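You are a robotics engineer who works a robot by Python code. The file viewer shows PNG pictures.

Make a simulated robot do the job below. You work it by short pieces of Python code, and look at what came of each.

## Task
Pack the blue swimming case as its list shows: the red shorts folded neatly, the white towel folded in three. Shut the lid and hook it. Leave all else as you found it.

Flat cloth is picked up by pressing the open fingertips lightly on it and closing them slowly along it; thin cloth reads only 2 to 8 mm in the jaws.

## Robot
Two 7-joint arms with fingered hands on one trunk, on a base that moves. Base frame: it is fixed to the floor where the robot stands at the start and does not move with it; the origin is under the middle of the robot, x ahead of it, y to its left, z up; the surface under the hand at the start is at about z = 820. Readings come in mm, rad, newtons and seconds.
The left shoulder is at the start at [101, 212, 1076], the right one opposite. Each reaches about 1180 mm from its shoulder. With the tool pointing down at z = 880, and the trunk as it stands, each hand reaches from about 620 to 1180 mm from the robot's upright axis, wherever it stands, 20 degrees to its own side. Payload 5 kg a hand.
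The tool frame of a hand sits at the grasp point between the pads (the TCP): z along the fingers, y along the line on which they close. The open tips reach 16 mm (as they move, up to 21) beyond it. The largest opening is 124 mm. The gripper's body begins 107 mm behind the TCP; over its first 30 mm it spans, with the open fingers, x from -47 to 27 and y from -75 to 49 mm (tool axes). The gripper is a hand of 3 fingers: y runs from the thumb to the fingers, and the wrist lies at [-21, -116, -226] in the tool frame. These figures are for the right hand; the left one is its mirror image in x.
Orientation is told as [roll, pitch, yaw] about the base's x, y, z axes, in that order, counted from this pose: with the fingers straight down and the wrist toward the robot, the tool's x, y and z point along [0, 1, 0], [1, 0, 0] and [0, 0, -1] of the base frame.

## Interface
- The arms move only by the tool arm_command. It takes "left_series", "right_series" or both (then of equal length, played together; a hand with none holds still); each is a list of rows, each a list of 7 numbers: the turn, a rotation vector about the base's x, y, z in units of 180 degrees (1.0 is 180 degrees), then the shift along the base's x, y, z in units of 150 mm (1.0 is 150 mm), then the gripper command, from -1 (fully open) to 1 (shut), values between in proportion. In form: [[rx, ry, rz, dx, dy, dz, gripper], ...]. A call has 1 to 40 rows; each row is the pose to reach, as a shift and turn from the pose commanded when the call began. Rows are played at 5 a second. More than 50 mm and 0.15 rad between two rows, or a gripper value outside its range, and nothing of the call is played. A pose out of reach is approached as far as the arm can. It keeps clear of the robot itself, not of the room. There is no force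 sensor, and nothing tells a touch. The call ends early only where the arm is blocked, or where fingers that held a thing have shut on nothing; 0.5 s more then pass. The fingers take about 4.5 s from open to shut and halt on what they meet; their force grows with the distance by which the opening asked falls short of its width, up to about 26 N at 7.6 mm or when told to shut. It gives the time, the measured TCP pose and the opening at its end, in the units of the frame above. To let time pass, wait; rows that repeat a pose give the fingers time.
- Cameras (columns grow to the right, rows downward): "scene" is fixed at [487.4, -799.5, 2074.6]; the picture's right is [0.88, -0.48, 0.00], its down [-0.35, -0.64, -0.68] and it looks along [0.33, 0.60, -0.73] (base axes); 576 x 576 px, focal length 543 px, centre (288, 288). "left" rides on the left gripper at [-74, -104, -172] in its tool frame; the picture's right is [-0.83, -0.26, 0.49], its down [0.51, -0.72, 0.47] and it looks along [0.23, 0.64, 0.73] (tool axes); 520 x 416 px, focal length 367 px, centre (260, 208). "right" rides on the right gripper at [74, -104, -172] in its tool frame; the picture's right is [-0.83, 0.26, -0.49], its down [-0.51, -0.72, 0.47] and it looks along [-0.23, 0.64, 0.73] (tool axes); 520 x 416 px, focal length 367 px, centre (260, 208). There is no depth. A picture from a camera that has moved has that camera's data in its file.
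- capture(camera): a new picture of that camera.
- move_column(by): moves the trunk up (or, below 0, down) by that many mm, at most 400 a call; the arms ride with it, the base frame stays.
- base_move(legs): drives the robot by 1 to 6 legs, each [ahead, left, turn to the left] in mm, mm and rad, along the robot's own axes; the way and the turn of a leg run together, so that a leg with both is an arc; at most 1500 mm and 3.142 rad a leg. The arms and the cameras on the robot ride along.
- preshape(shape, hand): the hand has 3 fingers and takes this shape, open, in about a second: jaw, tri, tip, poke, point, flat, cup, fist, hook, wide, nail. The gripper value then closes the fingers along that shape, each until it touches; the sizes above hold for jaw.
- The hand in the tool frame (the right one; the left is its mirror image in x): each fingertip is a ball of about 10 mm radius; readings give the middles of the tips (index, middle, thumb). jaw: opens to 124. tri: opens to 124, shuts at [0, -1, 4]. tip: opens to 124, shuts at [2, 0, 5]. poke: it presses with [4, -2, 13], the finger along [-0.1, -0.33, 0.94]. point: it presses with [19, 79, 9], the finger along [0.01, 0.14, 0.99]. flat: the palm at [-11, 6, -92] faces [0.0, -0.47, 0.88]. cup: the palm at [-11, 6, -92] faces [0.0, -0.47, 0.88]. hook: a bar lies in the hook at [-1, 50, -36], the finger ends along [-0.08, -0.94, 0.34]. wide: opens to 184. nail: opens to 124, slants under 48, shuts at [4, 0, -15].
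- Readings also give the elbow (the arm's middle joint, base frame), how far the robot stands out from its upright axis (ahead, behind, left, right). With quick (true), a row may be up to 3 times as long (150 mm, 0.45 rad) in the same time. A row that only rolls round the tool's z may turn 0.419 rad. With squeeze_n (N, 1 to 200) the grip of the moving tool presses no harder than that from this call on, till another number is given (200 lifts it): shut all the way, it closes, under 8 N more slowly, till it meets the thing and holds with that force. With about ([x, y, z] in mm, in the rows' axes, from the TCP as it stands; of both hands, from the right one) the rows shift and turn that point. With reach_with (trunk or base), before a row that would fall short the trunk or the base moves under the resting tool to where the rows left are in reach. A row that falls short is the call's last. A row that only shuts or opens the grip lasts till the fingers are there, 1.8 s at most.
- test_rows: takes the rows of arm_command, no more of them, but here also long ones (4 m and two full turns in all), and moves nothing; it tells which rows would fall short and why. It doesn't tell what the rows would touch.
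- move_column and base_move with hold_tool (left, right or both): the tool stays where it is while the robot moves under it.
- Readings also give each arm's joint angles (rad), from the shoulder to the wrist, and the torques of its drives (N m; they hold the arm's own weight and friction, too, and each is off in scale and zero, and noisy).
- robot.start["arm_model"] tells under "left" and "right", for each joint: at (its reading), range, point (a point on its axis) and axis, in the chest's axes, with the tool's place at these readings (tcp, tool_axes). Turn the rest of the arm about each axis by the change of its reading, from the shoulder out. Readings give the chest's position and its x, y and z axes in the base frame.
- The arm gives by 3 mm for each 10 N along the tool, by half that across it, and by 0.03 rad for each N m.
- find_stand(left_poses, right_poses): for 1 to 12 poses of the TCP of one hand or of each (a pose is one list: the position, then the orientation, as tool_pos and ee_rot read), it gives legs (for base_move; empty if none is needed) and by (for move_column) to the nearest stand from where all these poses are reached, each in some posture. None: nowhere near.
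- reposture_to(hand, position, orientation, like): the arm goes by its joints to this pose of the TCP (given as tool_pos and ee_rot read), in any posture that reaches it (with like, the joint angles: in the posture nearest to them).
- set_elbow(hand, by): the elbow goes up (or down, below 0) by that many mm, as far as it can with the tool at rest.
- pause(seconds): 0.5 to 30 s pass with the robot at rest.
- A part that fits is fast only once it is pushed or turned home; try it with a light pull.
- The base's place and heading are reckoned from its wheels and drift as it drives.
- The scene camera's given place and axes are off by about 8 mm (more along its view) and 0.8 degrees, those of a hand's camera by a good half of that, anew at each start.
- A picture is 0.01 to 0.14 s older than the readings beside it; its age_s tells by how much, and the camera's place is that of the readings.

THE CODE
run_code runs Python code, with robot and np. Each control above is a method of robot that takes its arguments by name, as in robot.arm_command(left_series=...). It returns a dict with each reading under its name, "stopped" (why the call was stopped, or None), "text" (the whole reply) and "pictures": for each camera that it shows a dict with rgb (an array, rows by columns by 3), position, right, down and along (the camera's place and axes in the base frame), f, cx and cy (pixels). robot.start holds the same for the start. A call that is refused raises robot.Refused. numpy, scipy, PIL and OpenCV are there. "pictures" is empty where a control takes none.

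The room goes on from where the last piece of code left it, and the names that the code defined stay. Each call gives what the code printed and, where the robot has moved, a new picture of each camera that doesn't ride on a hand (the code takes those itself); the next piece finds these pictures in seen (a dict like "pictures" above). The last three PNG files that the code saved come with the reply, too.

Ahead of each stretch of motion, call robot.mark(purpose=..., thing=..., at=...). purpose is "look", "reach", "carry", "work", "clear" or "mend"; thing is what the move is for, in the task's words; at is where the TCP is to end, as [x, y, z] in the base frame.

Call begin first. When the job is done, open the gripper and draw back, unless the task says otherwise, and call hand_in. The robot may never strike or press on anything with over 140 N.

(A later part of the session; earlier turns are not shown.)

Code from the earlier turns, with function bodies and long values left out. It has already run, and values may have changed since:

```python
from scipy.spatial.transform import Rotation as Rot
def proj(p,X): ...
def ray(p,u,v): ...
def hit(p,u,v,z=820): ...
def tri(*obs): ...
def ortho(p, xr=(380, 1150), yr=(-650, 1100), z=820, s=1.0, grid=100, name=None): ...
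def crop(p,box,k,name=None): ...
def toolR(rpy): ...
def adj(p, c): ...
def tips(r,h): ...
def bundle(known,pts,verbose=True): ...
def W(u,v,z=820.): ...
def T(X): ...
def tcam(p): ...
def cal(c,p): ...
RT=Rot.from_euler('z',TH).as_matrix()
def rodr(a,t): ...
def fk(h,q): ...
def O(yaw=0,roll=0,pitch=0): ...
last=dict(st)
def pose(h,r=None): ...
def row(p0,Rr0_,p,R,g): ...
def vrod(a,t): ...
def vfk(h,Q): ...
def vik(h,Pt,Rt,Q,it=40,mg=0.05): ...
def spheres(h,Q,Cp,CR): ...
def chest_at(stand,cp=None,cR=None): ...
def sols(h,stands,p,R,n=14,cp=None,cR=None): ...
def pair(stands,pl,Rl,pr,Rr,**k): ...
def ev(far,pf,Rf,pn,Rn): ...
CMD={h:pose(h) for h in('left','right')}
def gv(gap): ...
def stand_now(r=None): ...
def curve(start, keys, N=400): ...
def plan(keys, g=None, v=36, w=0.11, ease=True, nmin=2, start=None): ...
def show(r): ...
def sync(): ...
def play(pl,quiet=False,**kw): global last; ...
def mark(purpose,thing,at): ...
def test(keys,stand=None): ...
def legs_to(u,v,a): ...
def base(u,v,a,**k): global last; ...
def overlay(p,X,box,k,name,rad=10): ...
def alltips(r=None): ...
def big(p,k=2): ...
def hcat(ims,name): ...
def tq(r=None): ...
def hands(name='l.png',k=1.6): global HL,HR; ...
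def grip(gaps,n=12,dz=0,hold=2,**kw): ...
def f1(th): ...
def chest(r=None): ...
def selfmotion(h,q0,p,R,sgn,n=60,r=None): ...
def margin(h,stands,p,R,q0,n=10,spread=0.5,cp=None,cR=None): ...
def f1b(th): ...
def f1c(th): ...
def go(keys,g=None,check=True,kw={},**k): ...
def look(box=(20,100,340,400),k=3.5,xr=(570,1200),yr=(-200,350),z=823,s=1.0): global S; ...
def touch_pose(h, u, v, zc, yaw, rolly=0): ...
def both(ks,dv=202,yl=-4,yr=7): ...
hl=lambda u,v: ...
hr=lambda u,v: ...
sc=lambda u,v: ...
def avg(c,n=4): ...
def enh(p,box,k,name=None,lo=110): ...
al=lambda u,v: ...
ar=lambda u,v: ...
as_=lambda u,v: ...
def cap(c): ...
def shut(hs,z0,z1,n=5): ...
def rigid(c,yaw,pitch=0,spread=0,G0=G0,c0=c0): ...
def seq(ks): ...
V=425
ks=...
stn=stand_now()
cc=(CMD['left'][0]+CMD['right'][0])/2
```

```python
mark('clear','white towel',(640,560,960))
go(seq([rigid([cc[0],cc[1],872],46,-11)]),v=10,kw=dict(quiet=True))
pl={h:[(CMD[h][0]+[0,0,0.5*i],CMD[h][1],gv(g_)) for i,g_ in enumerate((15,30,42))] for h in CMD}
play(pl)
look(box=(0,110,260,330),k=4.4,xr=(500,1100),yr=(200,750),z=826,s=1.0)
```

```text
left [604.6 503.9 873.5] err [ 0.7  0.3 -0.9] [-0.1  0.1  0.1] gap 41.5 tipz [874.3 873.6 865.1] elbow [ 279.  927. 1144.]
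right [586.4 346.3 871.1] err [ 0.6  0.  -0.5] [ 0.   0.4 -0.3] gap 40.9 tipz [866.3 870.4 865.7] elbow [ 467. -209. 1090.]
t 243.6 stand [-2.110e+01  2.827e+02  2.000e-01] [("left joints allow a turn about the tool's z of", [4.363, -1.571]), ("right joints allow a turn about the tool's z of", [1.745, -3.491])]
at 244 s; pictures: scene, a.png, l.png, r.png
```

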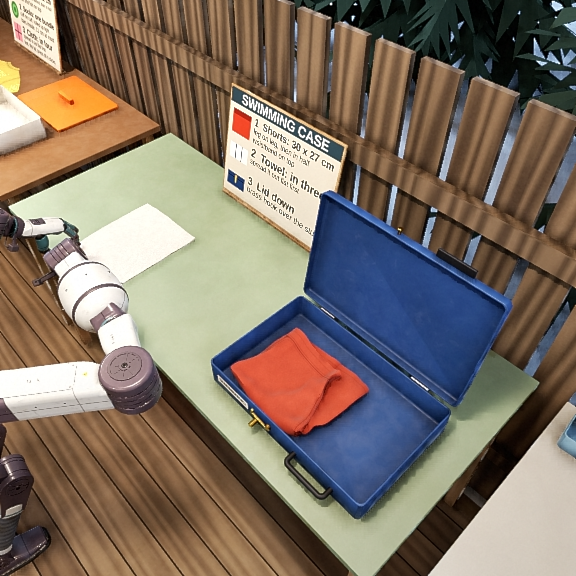

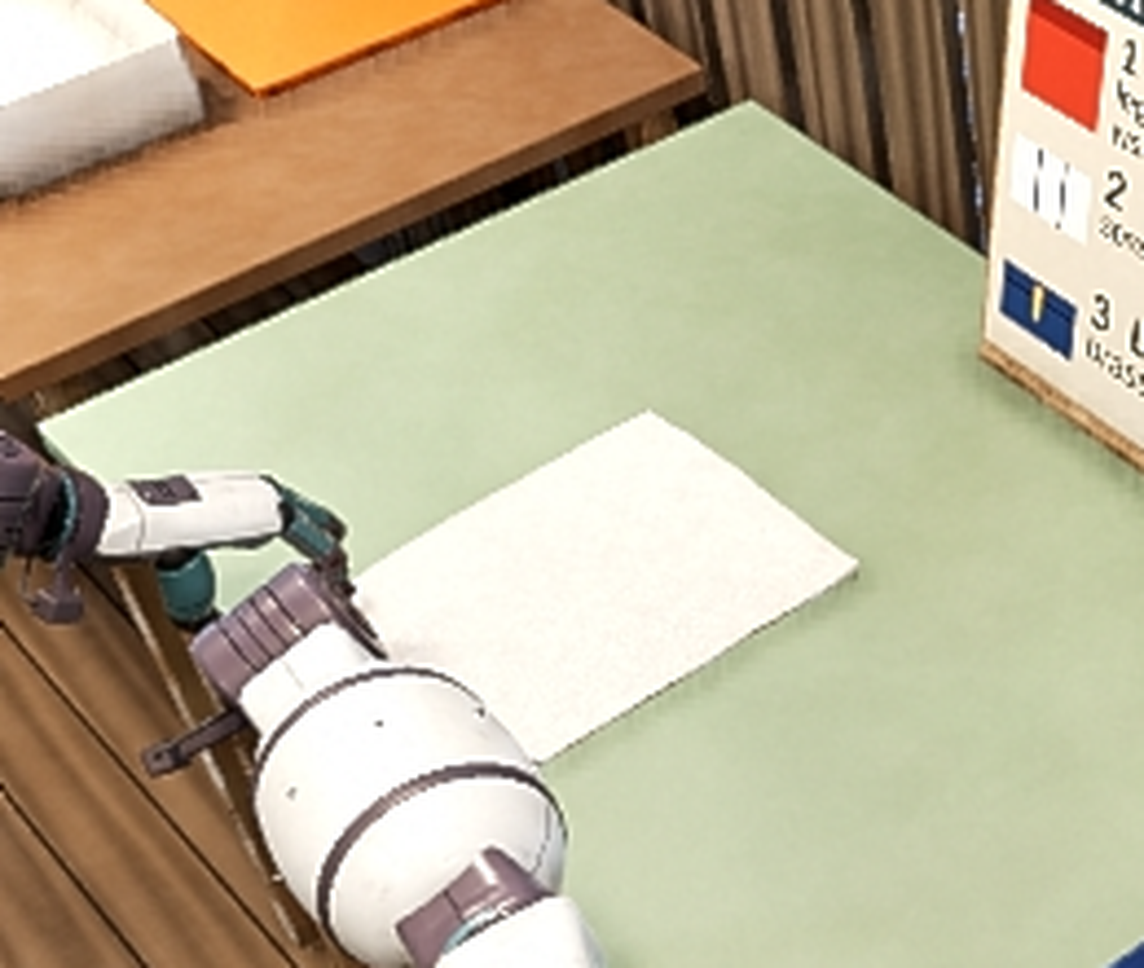

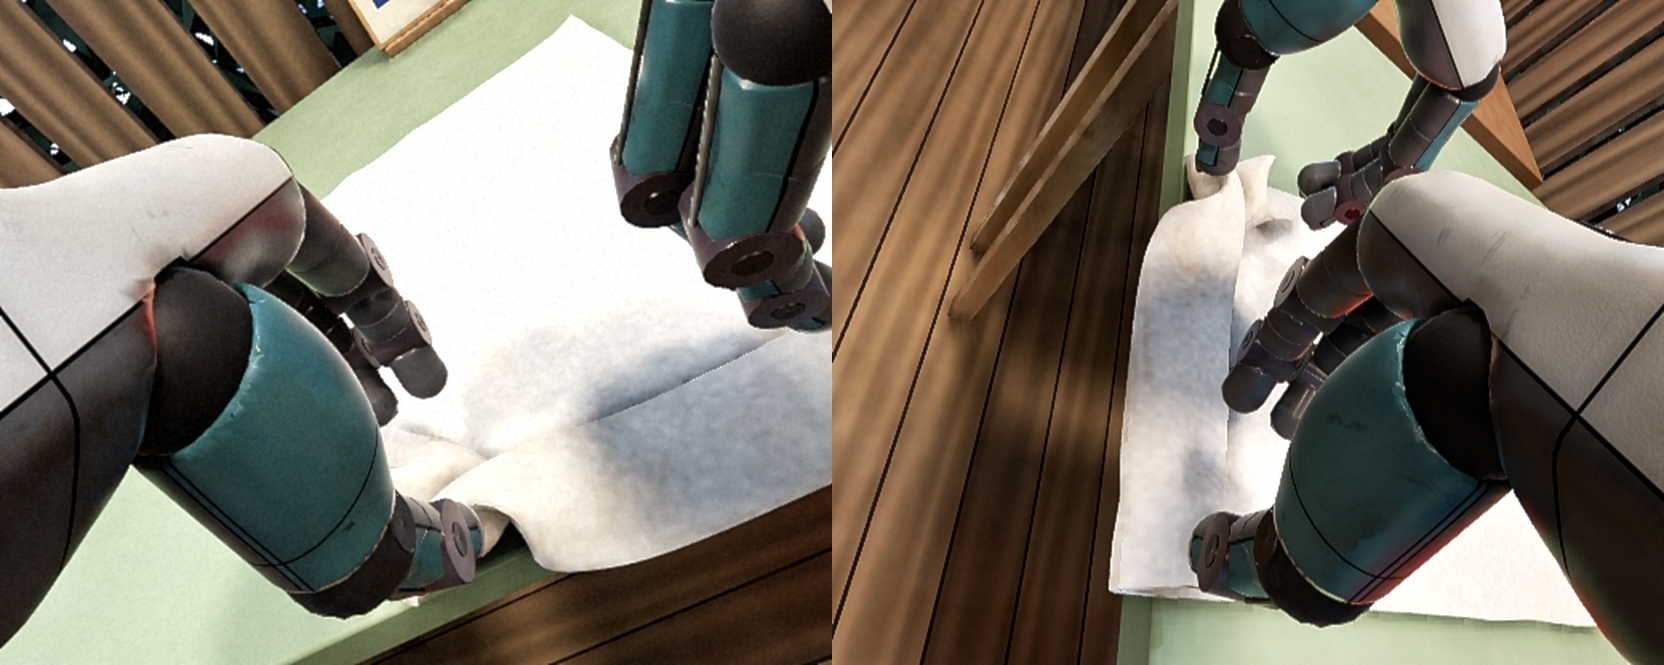

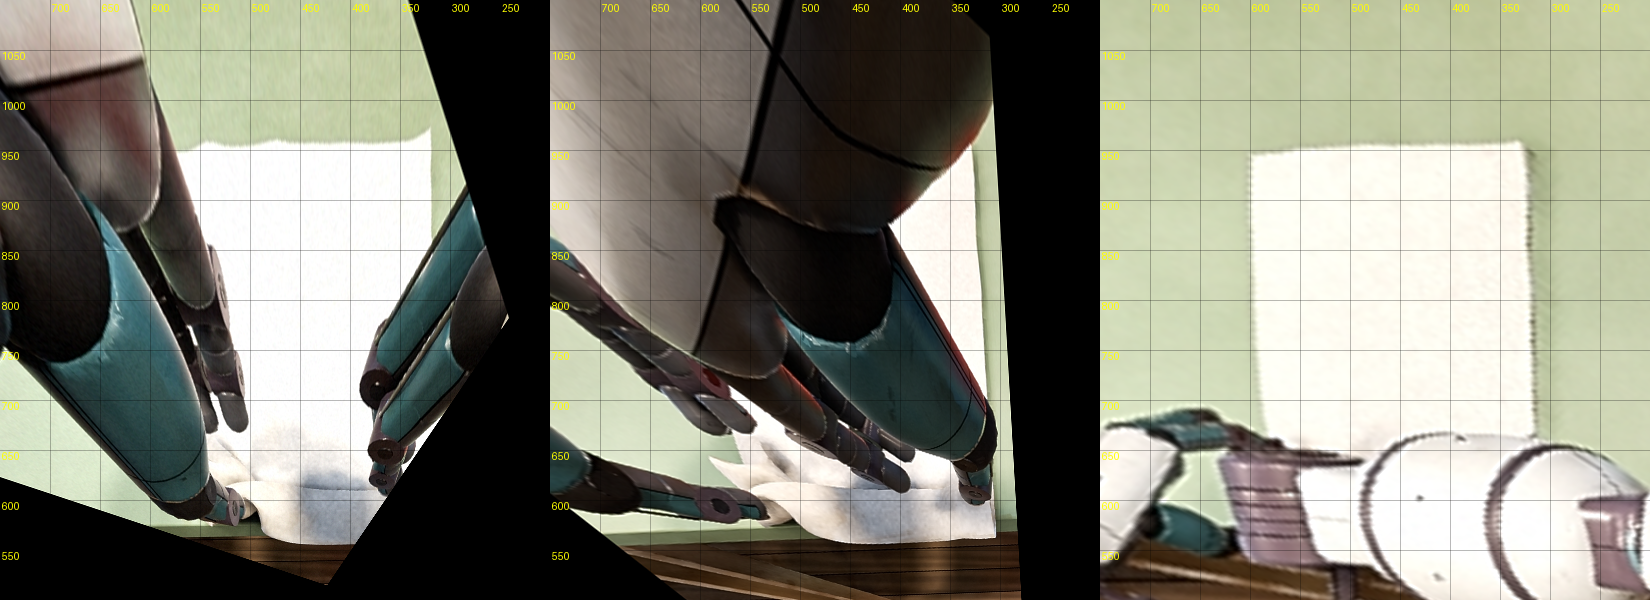

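```python
import inspect
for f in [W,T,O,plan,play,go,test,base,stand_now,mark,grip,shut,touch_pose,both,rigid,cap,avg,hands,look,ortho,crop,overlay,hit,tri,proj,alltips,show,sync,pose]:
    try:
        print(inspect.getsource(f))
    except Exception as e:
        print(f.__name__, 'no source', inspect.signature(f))
show()
```

```text
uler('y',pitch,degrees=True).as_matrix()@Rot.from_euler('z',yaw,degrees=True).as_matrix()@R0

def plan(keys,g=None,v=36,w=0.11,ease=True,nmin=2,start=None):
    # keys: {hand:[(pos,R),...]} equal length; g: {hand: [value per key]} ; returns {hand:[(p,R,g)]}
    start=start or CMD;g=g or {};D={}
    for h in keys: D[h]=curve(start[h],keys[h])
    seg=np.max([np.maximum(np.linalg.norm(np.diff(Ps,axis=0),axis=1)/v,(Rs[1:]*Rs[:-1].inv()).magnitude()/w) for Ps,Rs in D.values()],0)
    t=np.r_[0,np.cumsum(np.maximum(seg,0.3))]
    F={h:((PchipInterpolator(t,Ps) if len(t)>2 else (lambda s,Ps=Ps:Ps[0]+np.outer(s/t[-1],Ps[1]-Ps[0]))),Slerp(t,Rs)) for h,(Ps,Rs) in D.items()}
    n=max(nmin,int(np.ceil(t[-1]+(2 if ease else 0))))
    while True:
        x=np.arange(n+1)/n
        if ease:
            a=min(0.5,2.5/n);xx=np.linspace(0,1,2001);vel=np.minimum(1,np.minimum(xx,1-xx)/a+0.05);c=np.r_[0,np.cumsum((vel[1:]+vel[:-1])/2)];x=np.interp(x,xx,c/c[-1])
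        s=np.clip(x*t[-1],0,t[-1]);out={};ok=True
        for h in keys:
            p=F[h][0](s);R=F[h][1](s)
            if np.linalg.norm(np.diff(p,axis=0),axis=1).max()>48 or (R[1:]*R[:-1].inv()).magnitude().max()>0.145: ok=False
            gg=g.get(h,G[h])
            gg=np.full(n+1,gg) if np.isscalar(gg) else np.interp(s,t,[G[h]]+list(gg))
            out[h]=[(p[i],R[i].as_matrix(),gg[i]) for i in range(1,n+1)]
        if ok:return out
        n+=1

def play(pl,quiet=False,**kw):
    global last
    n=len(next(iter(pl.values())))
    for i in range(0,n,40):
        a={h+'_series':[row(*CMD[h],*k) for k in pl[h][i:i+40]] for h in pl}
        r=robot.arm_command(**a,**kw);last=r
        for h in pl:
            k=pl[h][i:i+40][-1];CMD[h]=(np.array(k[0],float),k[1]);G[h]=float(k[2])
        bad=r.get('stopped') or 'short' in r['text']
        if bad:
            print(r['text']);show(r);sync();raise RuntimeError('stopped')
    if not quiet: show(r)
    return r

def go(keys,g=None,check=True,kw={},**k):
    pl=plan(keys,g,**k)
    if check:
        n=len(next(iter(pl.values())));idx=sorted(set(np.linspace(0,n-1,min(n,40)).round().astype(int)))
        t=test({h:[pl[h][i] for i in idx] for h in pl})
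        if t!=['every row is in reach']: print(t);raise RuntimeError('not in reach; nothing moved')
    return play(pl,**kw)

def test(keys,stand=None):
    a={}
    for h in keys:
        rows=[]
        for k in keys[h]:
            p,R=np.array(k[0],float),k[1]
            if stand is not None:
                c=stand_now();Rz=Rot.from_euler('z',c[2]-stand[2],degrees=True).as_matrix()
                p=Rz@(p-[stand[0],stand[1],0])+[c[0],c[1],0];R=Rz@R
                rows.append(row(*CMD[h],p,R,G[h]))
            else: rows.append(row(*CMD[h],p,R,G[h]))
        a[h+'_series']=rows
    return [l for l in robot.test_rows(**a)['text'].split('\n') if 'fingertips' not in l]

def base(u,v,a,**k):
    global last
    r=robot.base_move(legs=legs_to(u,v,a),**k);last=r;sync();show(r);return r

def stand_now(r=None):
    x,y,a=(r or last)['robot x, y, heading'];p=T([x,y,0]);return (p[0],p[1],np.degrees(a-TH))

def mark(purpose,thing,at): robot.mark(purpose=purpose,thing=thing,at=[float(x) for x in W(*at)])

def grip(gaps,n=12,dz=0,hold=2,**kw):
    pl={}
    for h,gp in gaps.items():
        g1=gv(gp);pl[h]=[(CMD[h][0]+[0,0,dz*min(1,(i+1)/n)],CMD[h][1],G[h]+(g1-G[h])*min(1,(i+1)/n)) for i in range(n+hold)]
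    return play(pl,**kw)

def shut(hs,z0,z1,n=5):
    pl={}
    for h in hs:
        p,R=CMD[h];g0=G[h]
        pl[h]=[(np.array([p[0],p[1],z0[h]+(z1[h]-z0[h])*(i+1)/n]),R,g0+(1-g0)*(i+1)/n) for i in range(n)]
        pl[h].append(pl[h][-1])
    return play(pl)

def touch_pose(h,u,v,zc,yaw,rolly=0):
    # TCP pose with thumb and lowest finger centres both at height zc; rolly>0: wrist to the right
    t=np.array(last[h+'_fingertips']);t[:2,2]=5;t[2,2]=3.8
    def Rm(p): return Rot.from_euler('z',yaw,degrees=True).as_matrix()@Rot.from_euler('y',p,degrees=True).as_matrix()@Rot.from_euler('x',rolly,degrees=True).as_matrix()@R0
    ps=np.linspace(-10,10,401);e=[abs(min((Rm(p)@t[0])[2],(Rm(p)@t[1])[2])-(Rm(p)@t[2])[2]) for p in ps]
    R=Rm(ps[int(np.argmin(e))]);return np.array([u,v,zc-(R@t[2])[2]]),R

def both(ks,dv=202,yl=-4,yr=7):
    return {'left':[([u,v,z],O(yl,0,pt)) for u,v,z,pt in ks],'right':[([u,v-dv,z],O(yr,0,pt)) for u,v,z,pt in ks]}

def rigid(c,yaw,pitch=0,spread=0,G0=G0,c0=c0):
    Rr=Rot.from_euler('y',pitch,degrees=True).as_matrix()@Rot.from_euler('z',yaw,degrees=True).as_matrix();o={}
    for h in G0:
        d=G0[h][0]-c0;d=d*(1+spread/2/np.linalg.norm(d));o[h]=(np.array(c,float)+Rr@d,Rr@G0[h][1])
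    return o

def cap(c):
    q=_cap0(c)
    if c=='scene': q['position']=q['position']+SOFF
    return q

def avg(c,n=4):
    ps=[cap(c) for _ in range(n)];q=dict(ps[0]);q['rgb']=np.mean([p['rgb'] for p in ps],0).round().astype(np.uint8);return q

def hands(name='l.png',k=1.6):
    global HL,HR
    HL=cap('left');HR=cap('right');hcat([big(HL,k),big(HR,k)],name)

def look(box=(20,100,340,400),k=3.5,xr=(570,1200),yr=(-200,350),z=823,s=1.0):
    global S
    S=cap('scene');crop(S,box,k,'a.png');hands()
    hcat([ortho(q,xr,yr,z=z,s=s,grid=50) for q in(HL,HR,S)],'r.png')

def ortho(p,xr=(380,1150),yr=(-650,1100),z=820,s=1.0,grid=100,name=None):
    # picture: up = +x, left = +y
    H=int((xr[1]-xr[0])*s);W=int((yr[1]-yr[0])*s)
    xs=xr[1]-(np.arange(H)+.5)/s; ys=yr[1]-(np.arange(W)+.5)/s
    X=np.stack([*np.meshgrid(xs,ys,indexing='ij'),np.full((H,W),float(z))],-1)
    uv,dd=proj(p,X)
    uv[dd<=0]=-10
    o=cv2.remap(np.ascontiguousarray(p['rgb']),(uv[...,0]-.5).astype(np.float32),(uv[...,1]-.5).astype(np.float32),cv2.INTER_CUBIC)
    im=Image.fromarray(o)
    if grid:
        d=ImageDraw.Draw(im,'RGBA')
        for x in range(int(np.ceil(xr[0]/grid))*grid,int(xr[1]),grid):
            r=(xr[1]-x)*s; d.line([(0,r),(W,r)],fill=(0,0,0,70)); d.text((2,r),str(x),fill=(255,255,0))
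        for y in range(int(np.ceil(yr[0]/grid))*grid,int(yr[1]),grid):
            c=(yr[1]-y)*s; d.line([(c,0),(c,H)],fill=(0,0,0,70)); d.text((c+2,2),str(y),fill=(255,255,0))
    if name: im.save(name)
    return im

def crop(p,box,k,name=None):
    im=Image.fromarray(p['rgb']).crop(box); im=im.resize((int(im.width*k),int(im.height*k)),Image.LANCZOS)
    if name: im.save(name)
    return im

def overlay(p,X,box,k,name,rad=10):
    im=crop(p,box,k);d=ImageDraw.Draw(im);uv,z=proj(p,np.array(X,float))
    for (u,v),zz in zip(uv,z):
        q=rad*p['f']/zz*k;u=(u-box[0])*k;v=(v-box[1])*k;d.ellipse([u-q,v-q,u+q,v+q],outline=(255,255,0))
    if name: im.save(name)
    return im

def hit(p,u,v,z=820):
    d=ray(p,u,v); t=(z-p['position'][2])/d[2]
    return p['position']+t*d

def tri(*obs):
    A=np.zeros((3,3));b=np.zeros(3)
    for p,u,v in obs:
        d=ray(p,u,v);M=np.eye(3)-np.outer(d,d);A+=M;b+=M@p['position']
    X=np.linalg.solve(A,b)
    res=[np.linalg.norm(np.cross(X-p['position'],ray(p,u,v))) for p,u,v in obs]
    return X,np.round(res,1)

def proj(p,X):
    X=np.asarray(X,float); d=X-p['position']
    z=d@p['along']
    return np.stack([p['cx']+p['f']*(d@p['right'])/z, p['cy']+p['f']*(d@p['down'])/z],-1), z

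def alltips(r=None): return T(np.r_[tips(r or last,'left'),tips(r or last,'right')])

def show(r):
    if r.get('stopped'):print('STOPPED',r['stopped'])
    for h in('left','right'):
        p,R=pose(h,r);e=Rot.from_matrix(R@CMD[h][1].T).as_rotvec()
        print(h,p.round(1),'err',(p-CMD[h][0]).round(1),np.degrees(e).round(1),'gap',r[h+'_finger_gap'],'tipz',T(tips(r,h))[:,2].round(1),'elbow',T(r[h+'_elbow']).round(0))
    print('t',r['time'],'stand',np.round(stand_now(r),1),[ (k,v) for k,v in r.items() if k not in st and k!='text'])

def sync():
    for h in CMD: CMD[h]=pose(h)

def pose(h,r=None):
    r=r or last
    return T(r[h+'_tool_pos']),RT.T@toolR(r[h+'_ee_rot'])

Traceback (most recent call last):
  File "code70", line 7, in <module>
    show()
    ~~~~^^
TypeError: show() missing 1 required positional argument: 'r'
at 244 s; pictures: none, as the robot has not moved
```

```python
show(last)
print(last['left_joints'] if 'left_joints' in last else [k for k in last])
S=avg('scene');crop(S,(0,60,420,480),2.4,'a.png');hands()
ortho(S,(480,1300),(-200,950),z=823,s=1.0,grid=50,name='r.png')
```

```text
left [604.6 503.9 873.5] err [ 0.7  0.3 -0.9] [-0.1  0.1  0.1] gap 41.5 tipz [874.3 873.6 865.1] elbow [ 279.  927. 1144.]
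right [586.4 346.3 871.1] err [ 0.6  0.  -0.5] [ 0.   0.4 -0.3] gap 40.9 tipz [866.3 870.4 865.7] elbow [ 467. -209. 1090.]
t 243.6 stand [-2.110e+01  2.827e+02  2.000e-01] [("left joints allow a turn about the tool's z of", [4.363, -1.571]), ("right joints allow a turn about the tool's z of", [1.745, -3.491])]
['stopped', 'text', 'time', 'left_tool_pos', 'left_ee_rot', 'left_finger_gap', 'left_shape', 'left_fingertips', 'left_joint angles', 'left_joint torques', 'left_elbow', 'right_tool_pos', 'right_ee_rot', 'right_finger_gap', 'right_shape', 'right_fingertips', 'right_joint angles', 'right_joint torques', 'right_elbow', "left joints allow a turn about the tool's z of", "right joints allow a turn about the tool's z of", 'trunk travel left (down, up)', 'robot x, y, heading', 'stands out', 'chest position', 'chest axes', 'pictures']
at 244 s; pictures: a.png, l.png, r.png
```

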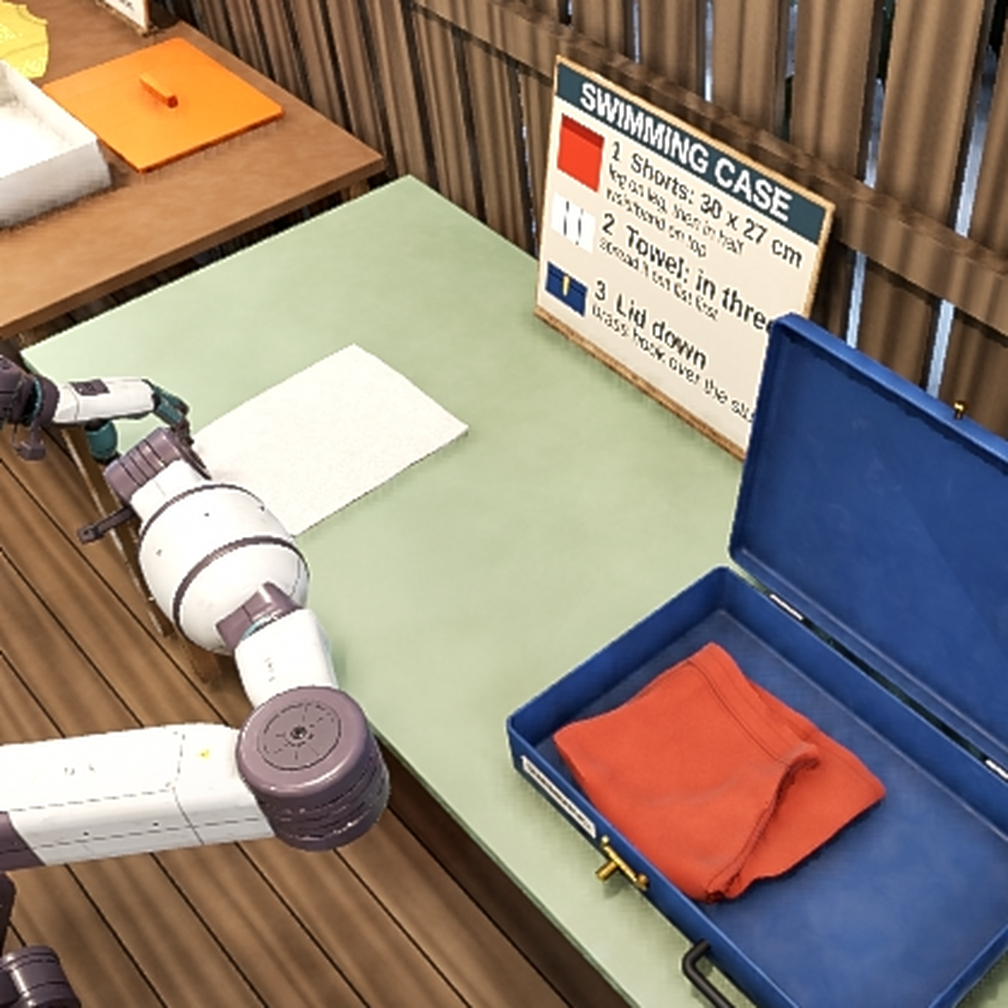

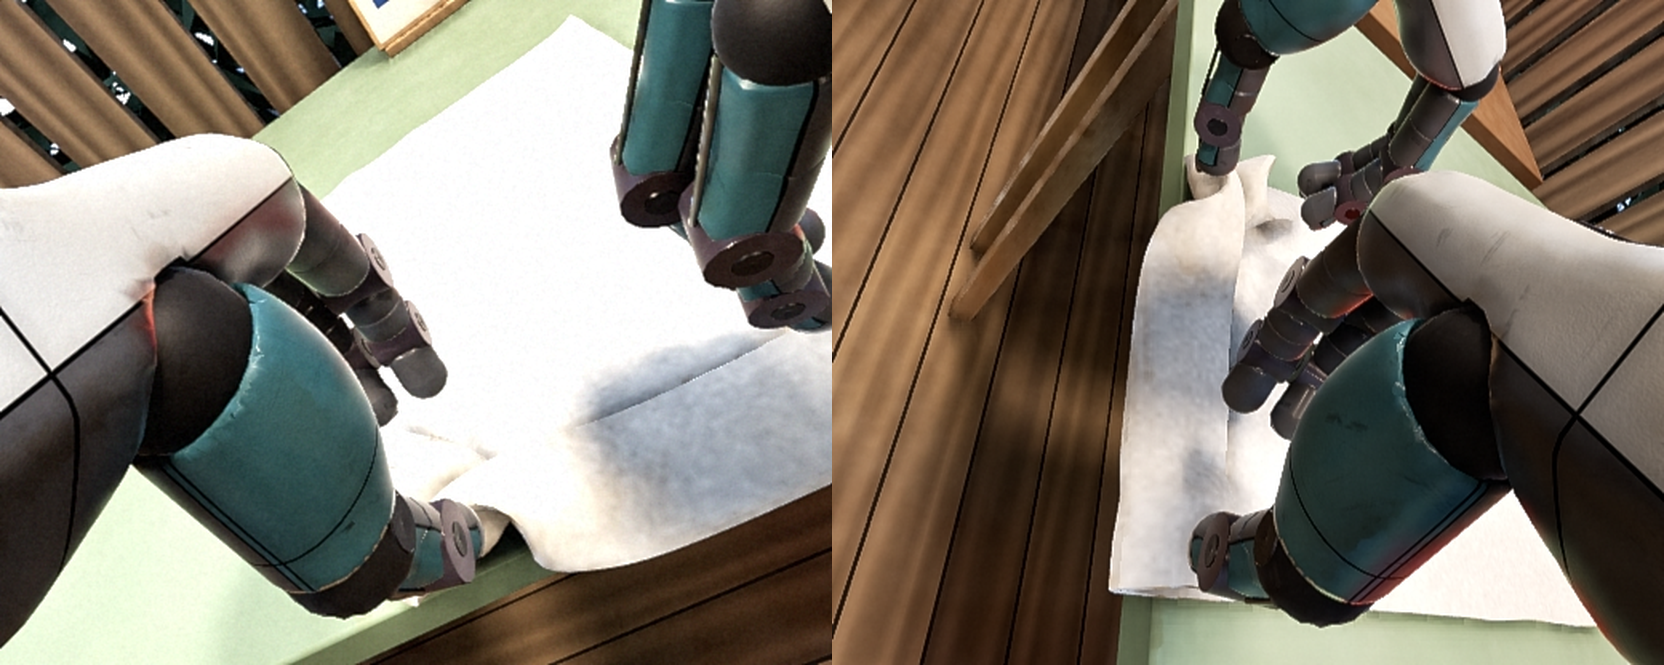

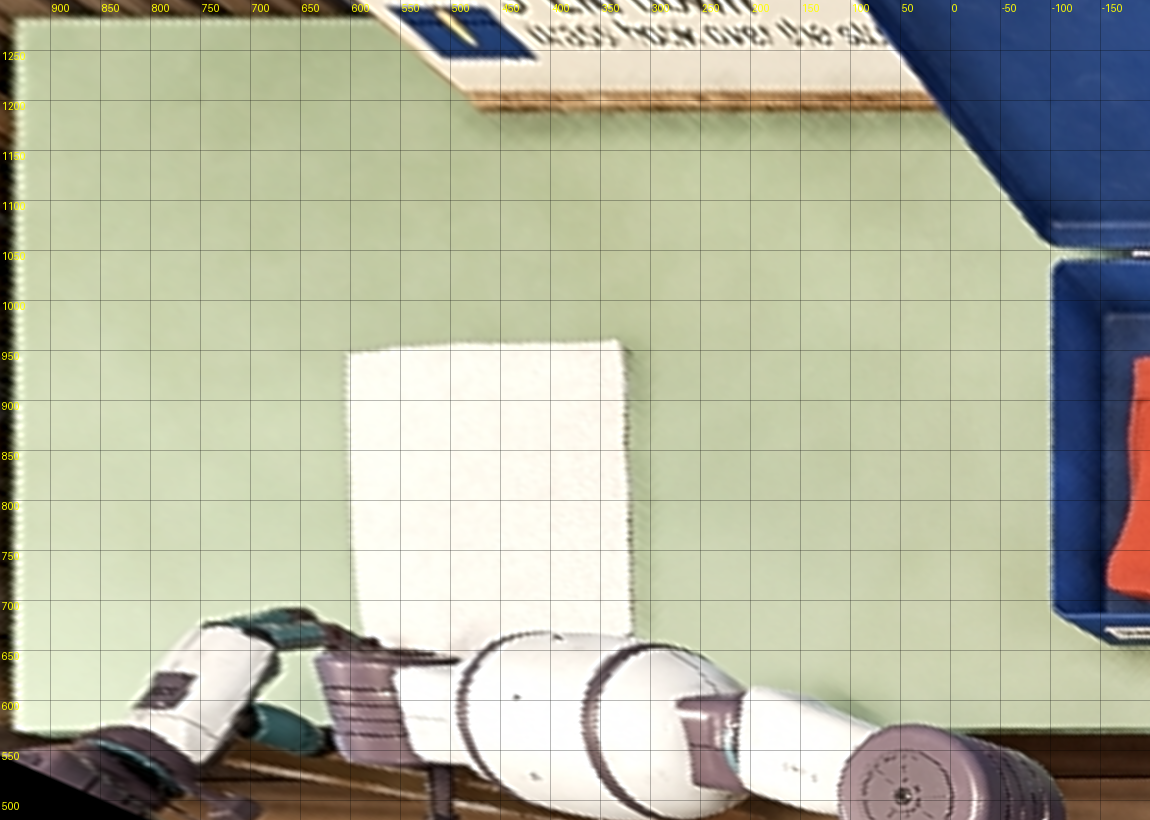

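```python
pL,RL=touch_pose('left',850,562,831.2,-4);pR,RR=touch_pose('right',850,362,831.2,7)
print(pL,pR,last['left_joint angles'],last['right_joint angles'],last['stands out'],last['trunk travel left (down, up)'])
mark('reach','white towel',(850,462,836))
keys={'left':[([640,535,900],O(0,0,-7)),([790,562,890],RL),(pL+[0,0,16],RL),(pL,RL)],
      'right':[([625,345,900],O(55,0,-7)),([790,360,890],O(12,0,0)),(pR+[0,0,16],RR),(pR,RR)]}
go(keys,g={'left':gv(44),'right':gv(44)},v=34,w=0.12)
look(box=(0,140,260,360),k=4,xr=(500,1050),yr=(250,700))
```

```text
[850.        562.        835.6214027] [850.         362.         835.59058093] [-0.536, 1.963, 1.126, 2.473, 0.756, -1.237, 1.497] [2.248, 0.703, -1.576, 2.203, 1.258, -0.93, 0.271] [700.0, 300.0, 720.0, 570.0] [-265.0, 299.0]
left [850.9 562.1 837.5] err [0.9 0.1 1.9] [ 0.1 -0.2  0.1] gap 45.0 tipz [833.5 833.7 834.1] elbow [ 388.  854. 1151.]
right [850.6 362.2 837.3] err [0.6 0.2 1.7] [ 0.4 -0.1 -0.1] gap 44.6 tipz [833.5 833.1 833.8] elbow [ 536.  -71. 1073.]
t 247.1 stand [-2.110e+01  2.827e+02  2.000e-01] [("left joints allow a turn about the tool's z of", [2.094, -1.745]), ("right joints allow a turn about the tool's z of", [2.443, -2.618])]
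at 247 s; pictures: scene, a.png, l.png, r.png
```

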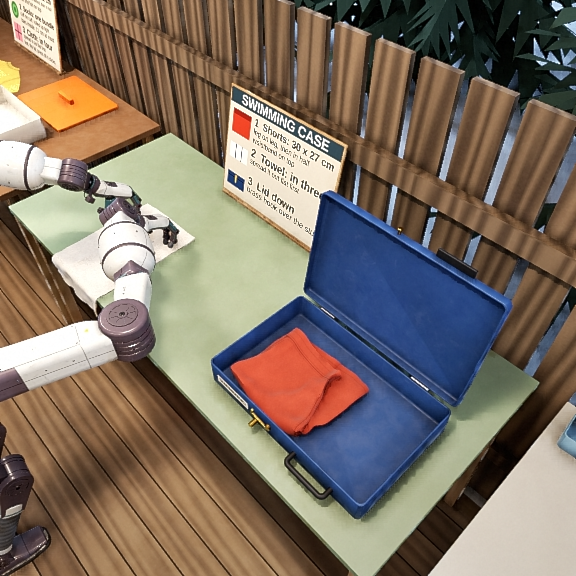

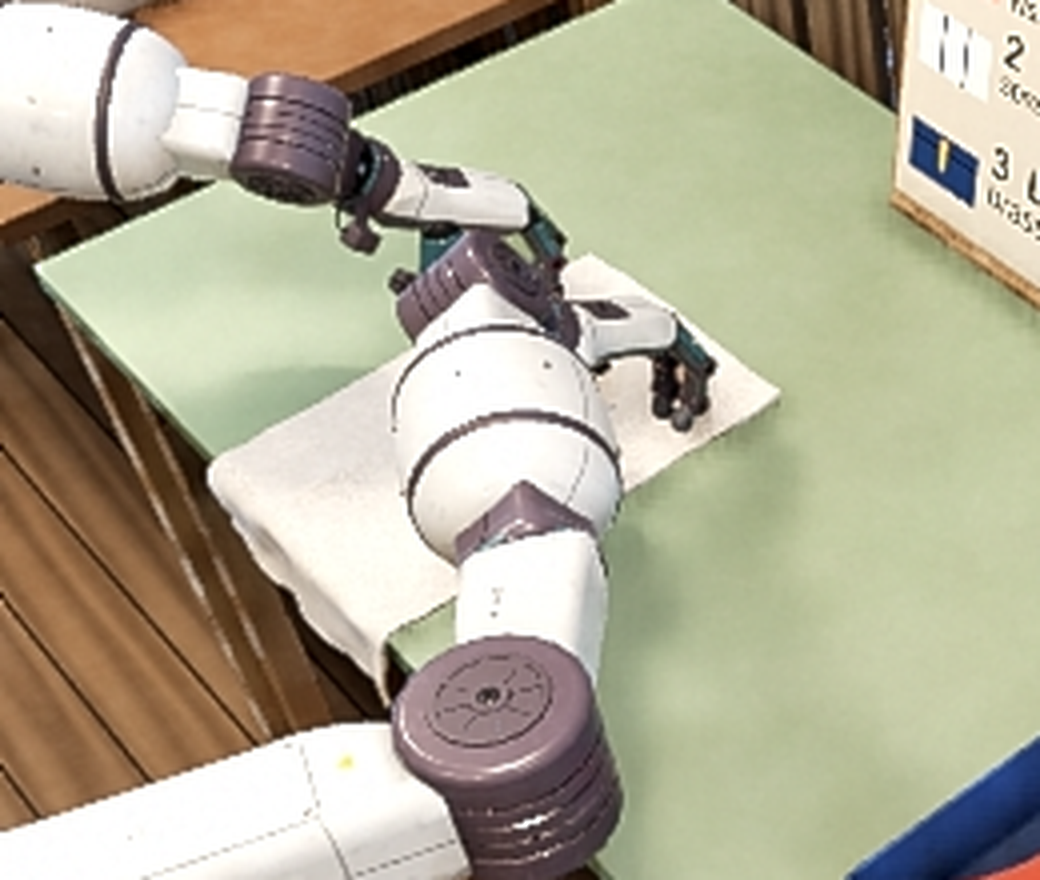

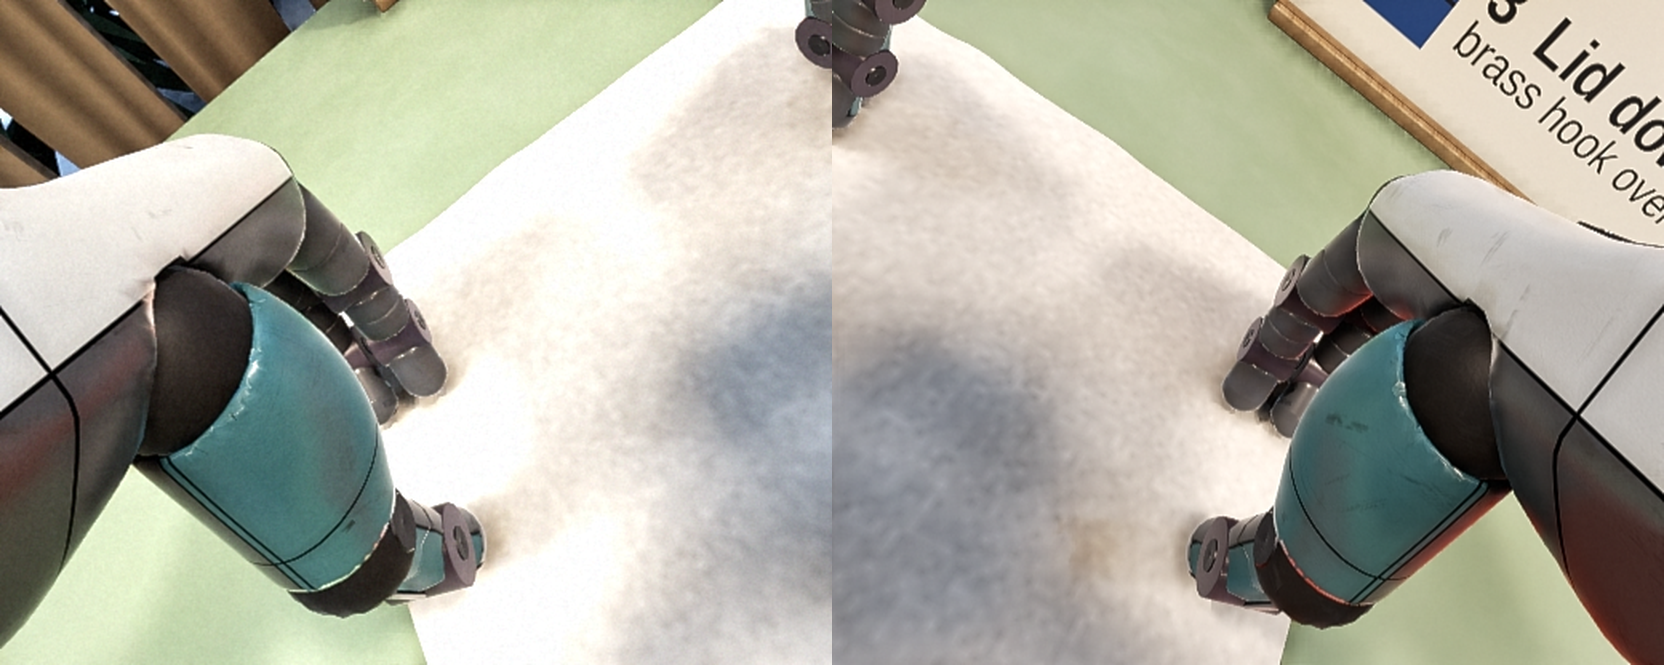

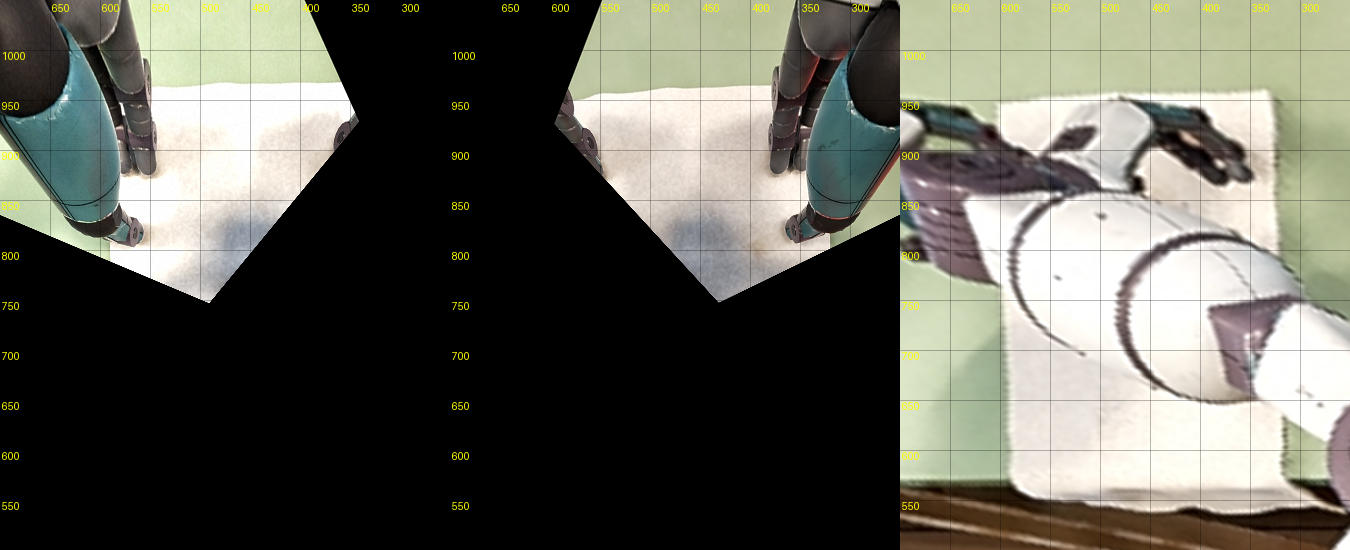

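```python
S=avg('scene',8);crop(S,(30,230,130,320),10,'a.png')
```

```text
at 247 s; pictures: a.png
```

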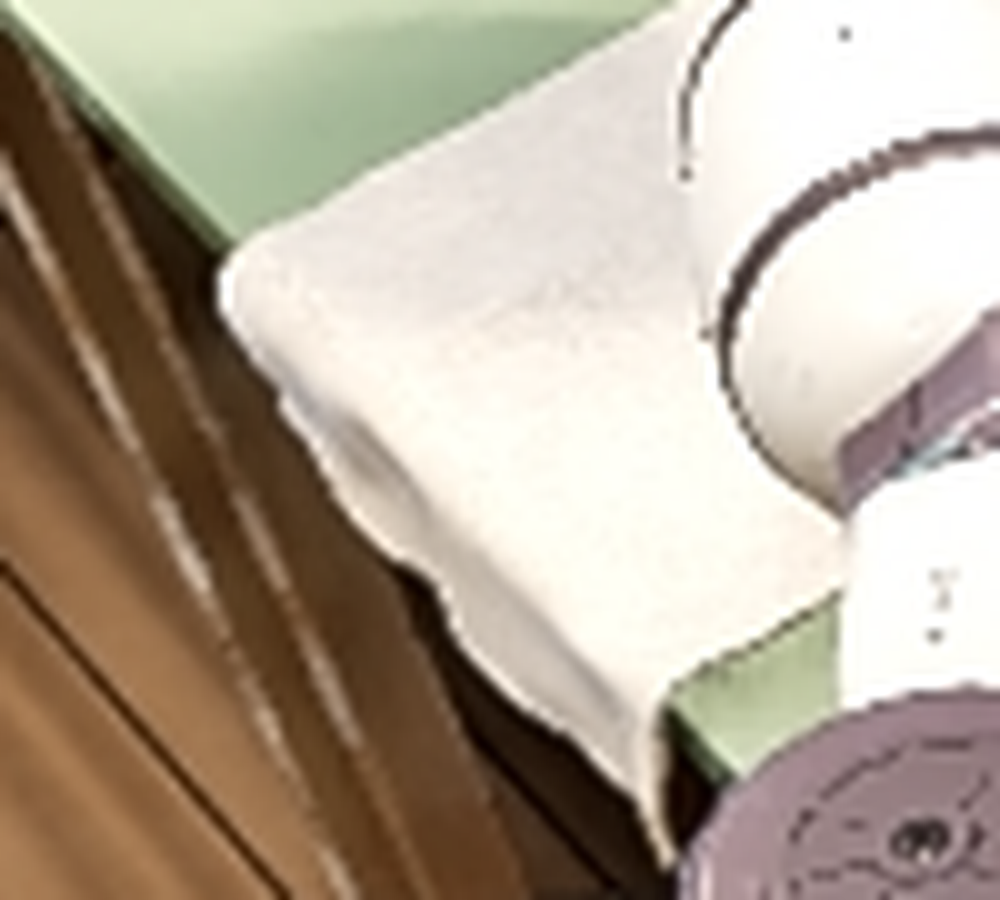

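```python
mark('work','white towel',(980,462,836))
keys={'left':[([980,562,836.0],RL)],'right':[([980,362,835.8],RR)]}
go(keys,v=14)
S=avg('scene',4);crop(S,(30,150,260,330),4.5,'a.png');hands()
hcat([ortho(q,(540,1180),(250,700),z=823,s=1,grid=50) for q in(HL,HR,S)],'r.png')
```

```text
left [980.4 561.5 838.1] err [ 0.4 -0.5  2.1] [0.1 0.1 0. ] gap 43.4 tipz [833.4 834.  833.5] elbow [ 466.  771. 1138.]
right [980.  361.9 837.5] err [ 0.  -0.1  1.7] [ 0.1  0.  -0.2] gap 44.6 tipz [833.2 833.3 834.5] elbow [ 554.   10. 1066.]
t 250.2 stand [-2.110e+01  2.827e+02  2.000e-01] [("left joints allow a turn about the tool's z of", [0.873, -0.698]), ("right joints allow a turn about the tool's z of", [1.222, -1.222])]
at 250 s; pictures: scene, a.png, l.png, r.png
```

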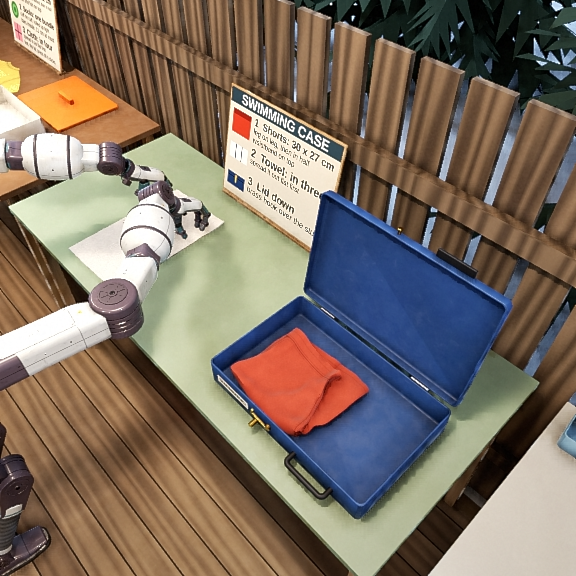

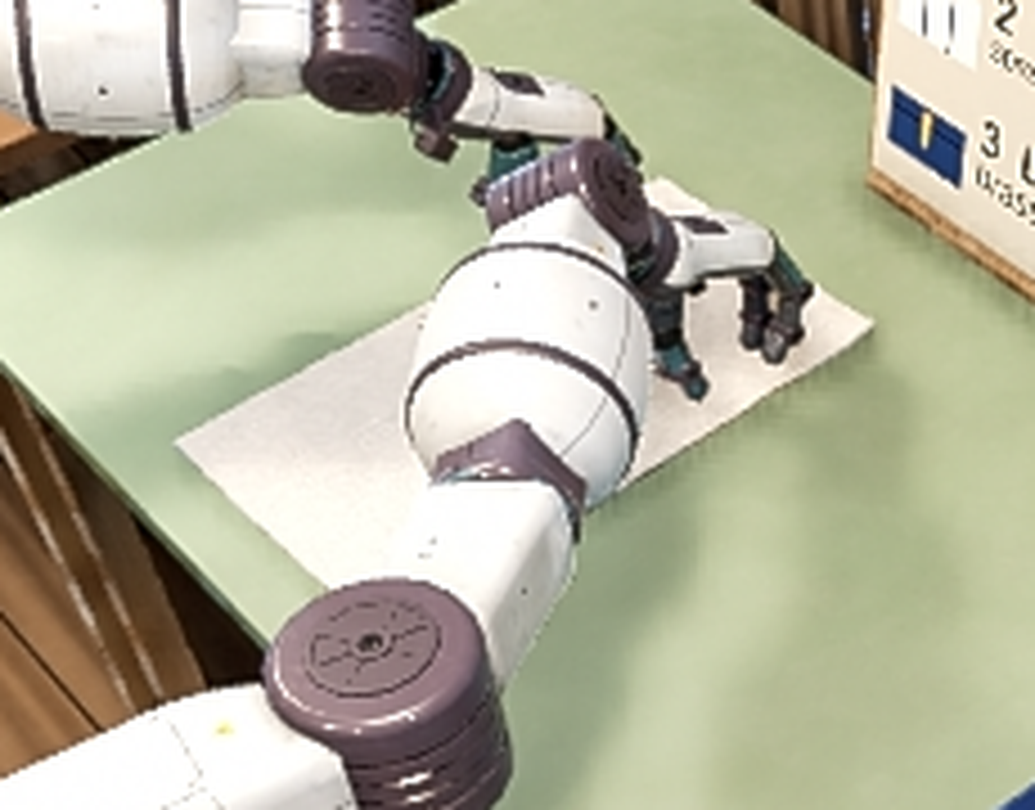

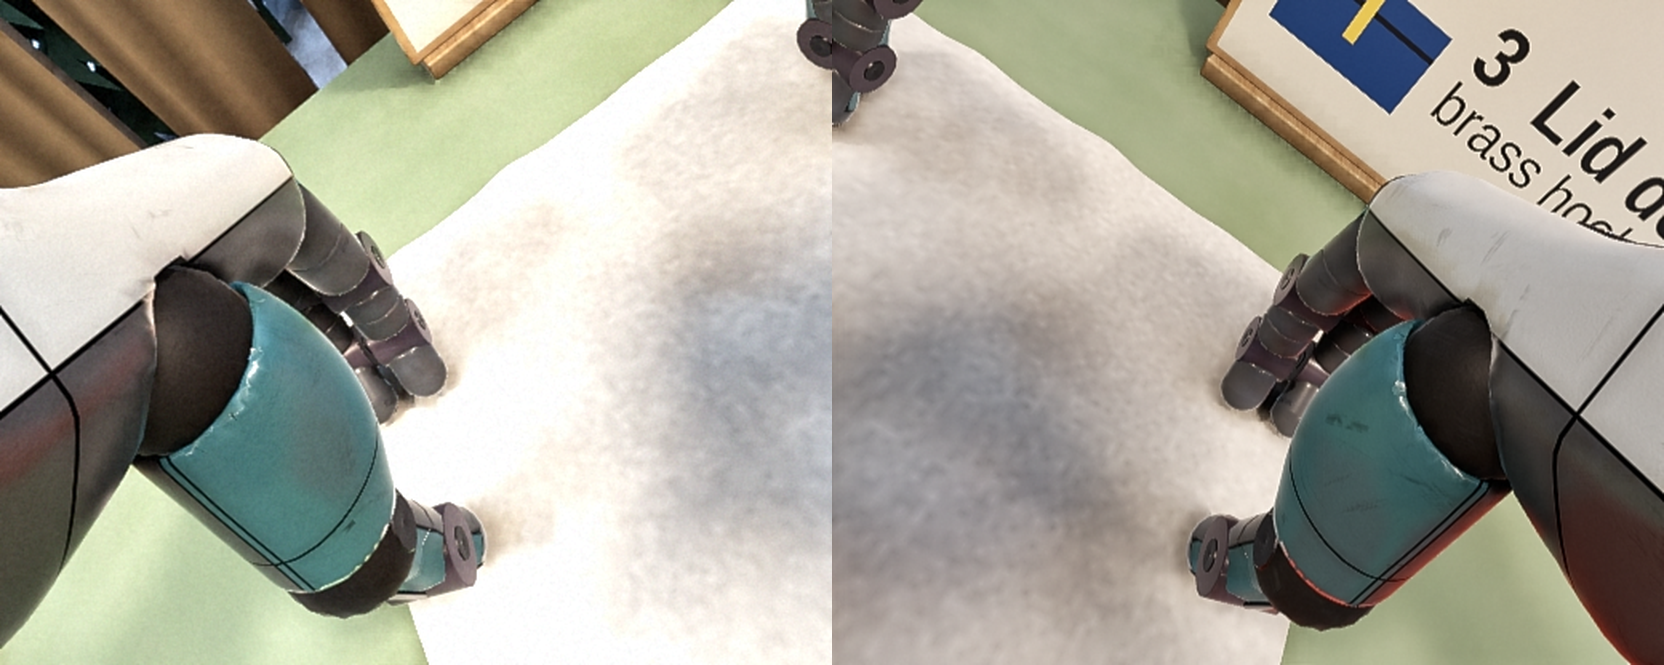

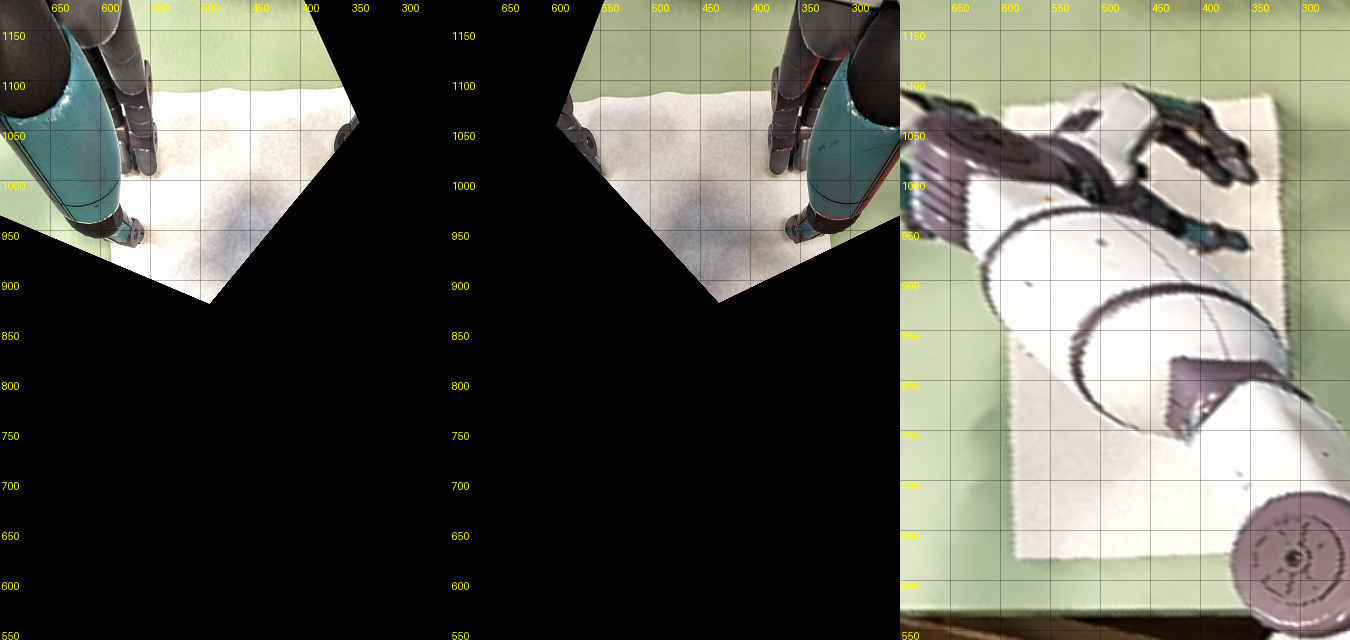

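```python
print(robot.start['chest position'],robot.start['chest axes'],robot.start['trunk travel left (down, up)'],robot.start['stands out'])
def rig(c,psi,pitch=0,dv=196,toe=5):
    Rz=Rot.from_euler('z',psi,degrees=True).as_matrix();Rp=Rot.from_euler('y',pitch,degrees=True).as_matrix()
    return {'left':(np.array(c,float)+Rz@[0,dv/2,0],Rz@Rp@O(-toe)),'right':(np.array(c,float)+Rz@[0,-dv/2,0],Rz@Rp@O(toe))}
path=[rig((834,-510,1225),-90,-15),rig((834,-510,1130),-90,-10),rig((834,-662,980),-90,-10),rig((834,-520,855),-90,-25)]
def as_pose(p,R):
    Rb=RT@R; e=Rot.from_matrix(Rb@np.array([[0,1,0],[1,0,0],[0,0,-1]]).T).as_euler('xyz');return [*map(float,W(*p)),*map(float,e)]
print(as_pose(*pose('left')),last['left_tool_pos'],last['left_ee_rot'])
r=robot.find_stand(left_poses=[as_pose(*k['left']) for k in path],right_poses=[as_pose(*k['right']) for k in path]);print(r['text'][:600])
```

```text
[85.2, -0.0, 1087.5] [[0.8019, -0.0001, -0.5974], [0.0001, 1.0, 0.0], [0.5974, -0.0001, 0.8019]] [-264.0, 299.0] [780.0, 300.0, 740.0, 400.0]
[800.3000000000001, 797.5000000000001, 838.1, 0.0020000000000000157, -0.017999999999999794, 0.194] [800.3, 797.5, 838.1] [0.002, -0.018, 0.194]
legs: [[225.0, -300.0, 0.0], [0.0, 0.0, -1.047]]
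by: 0.0
at 250 s; pictures: scene
```

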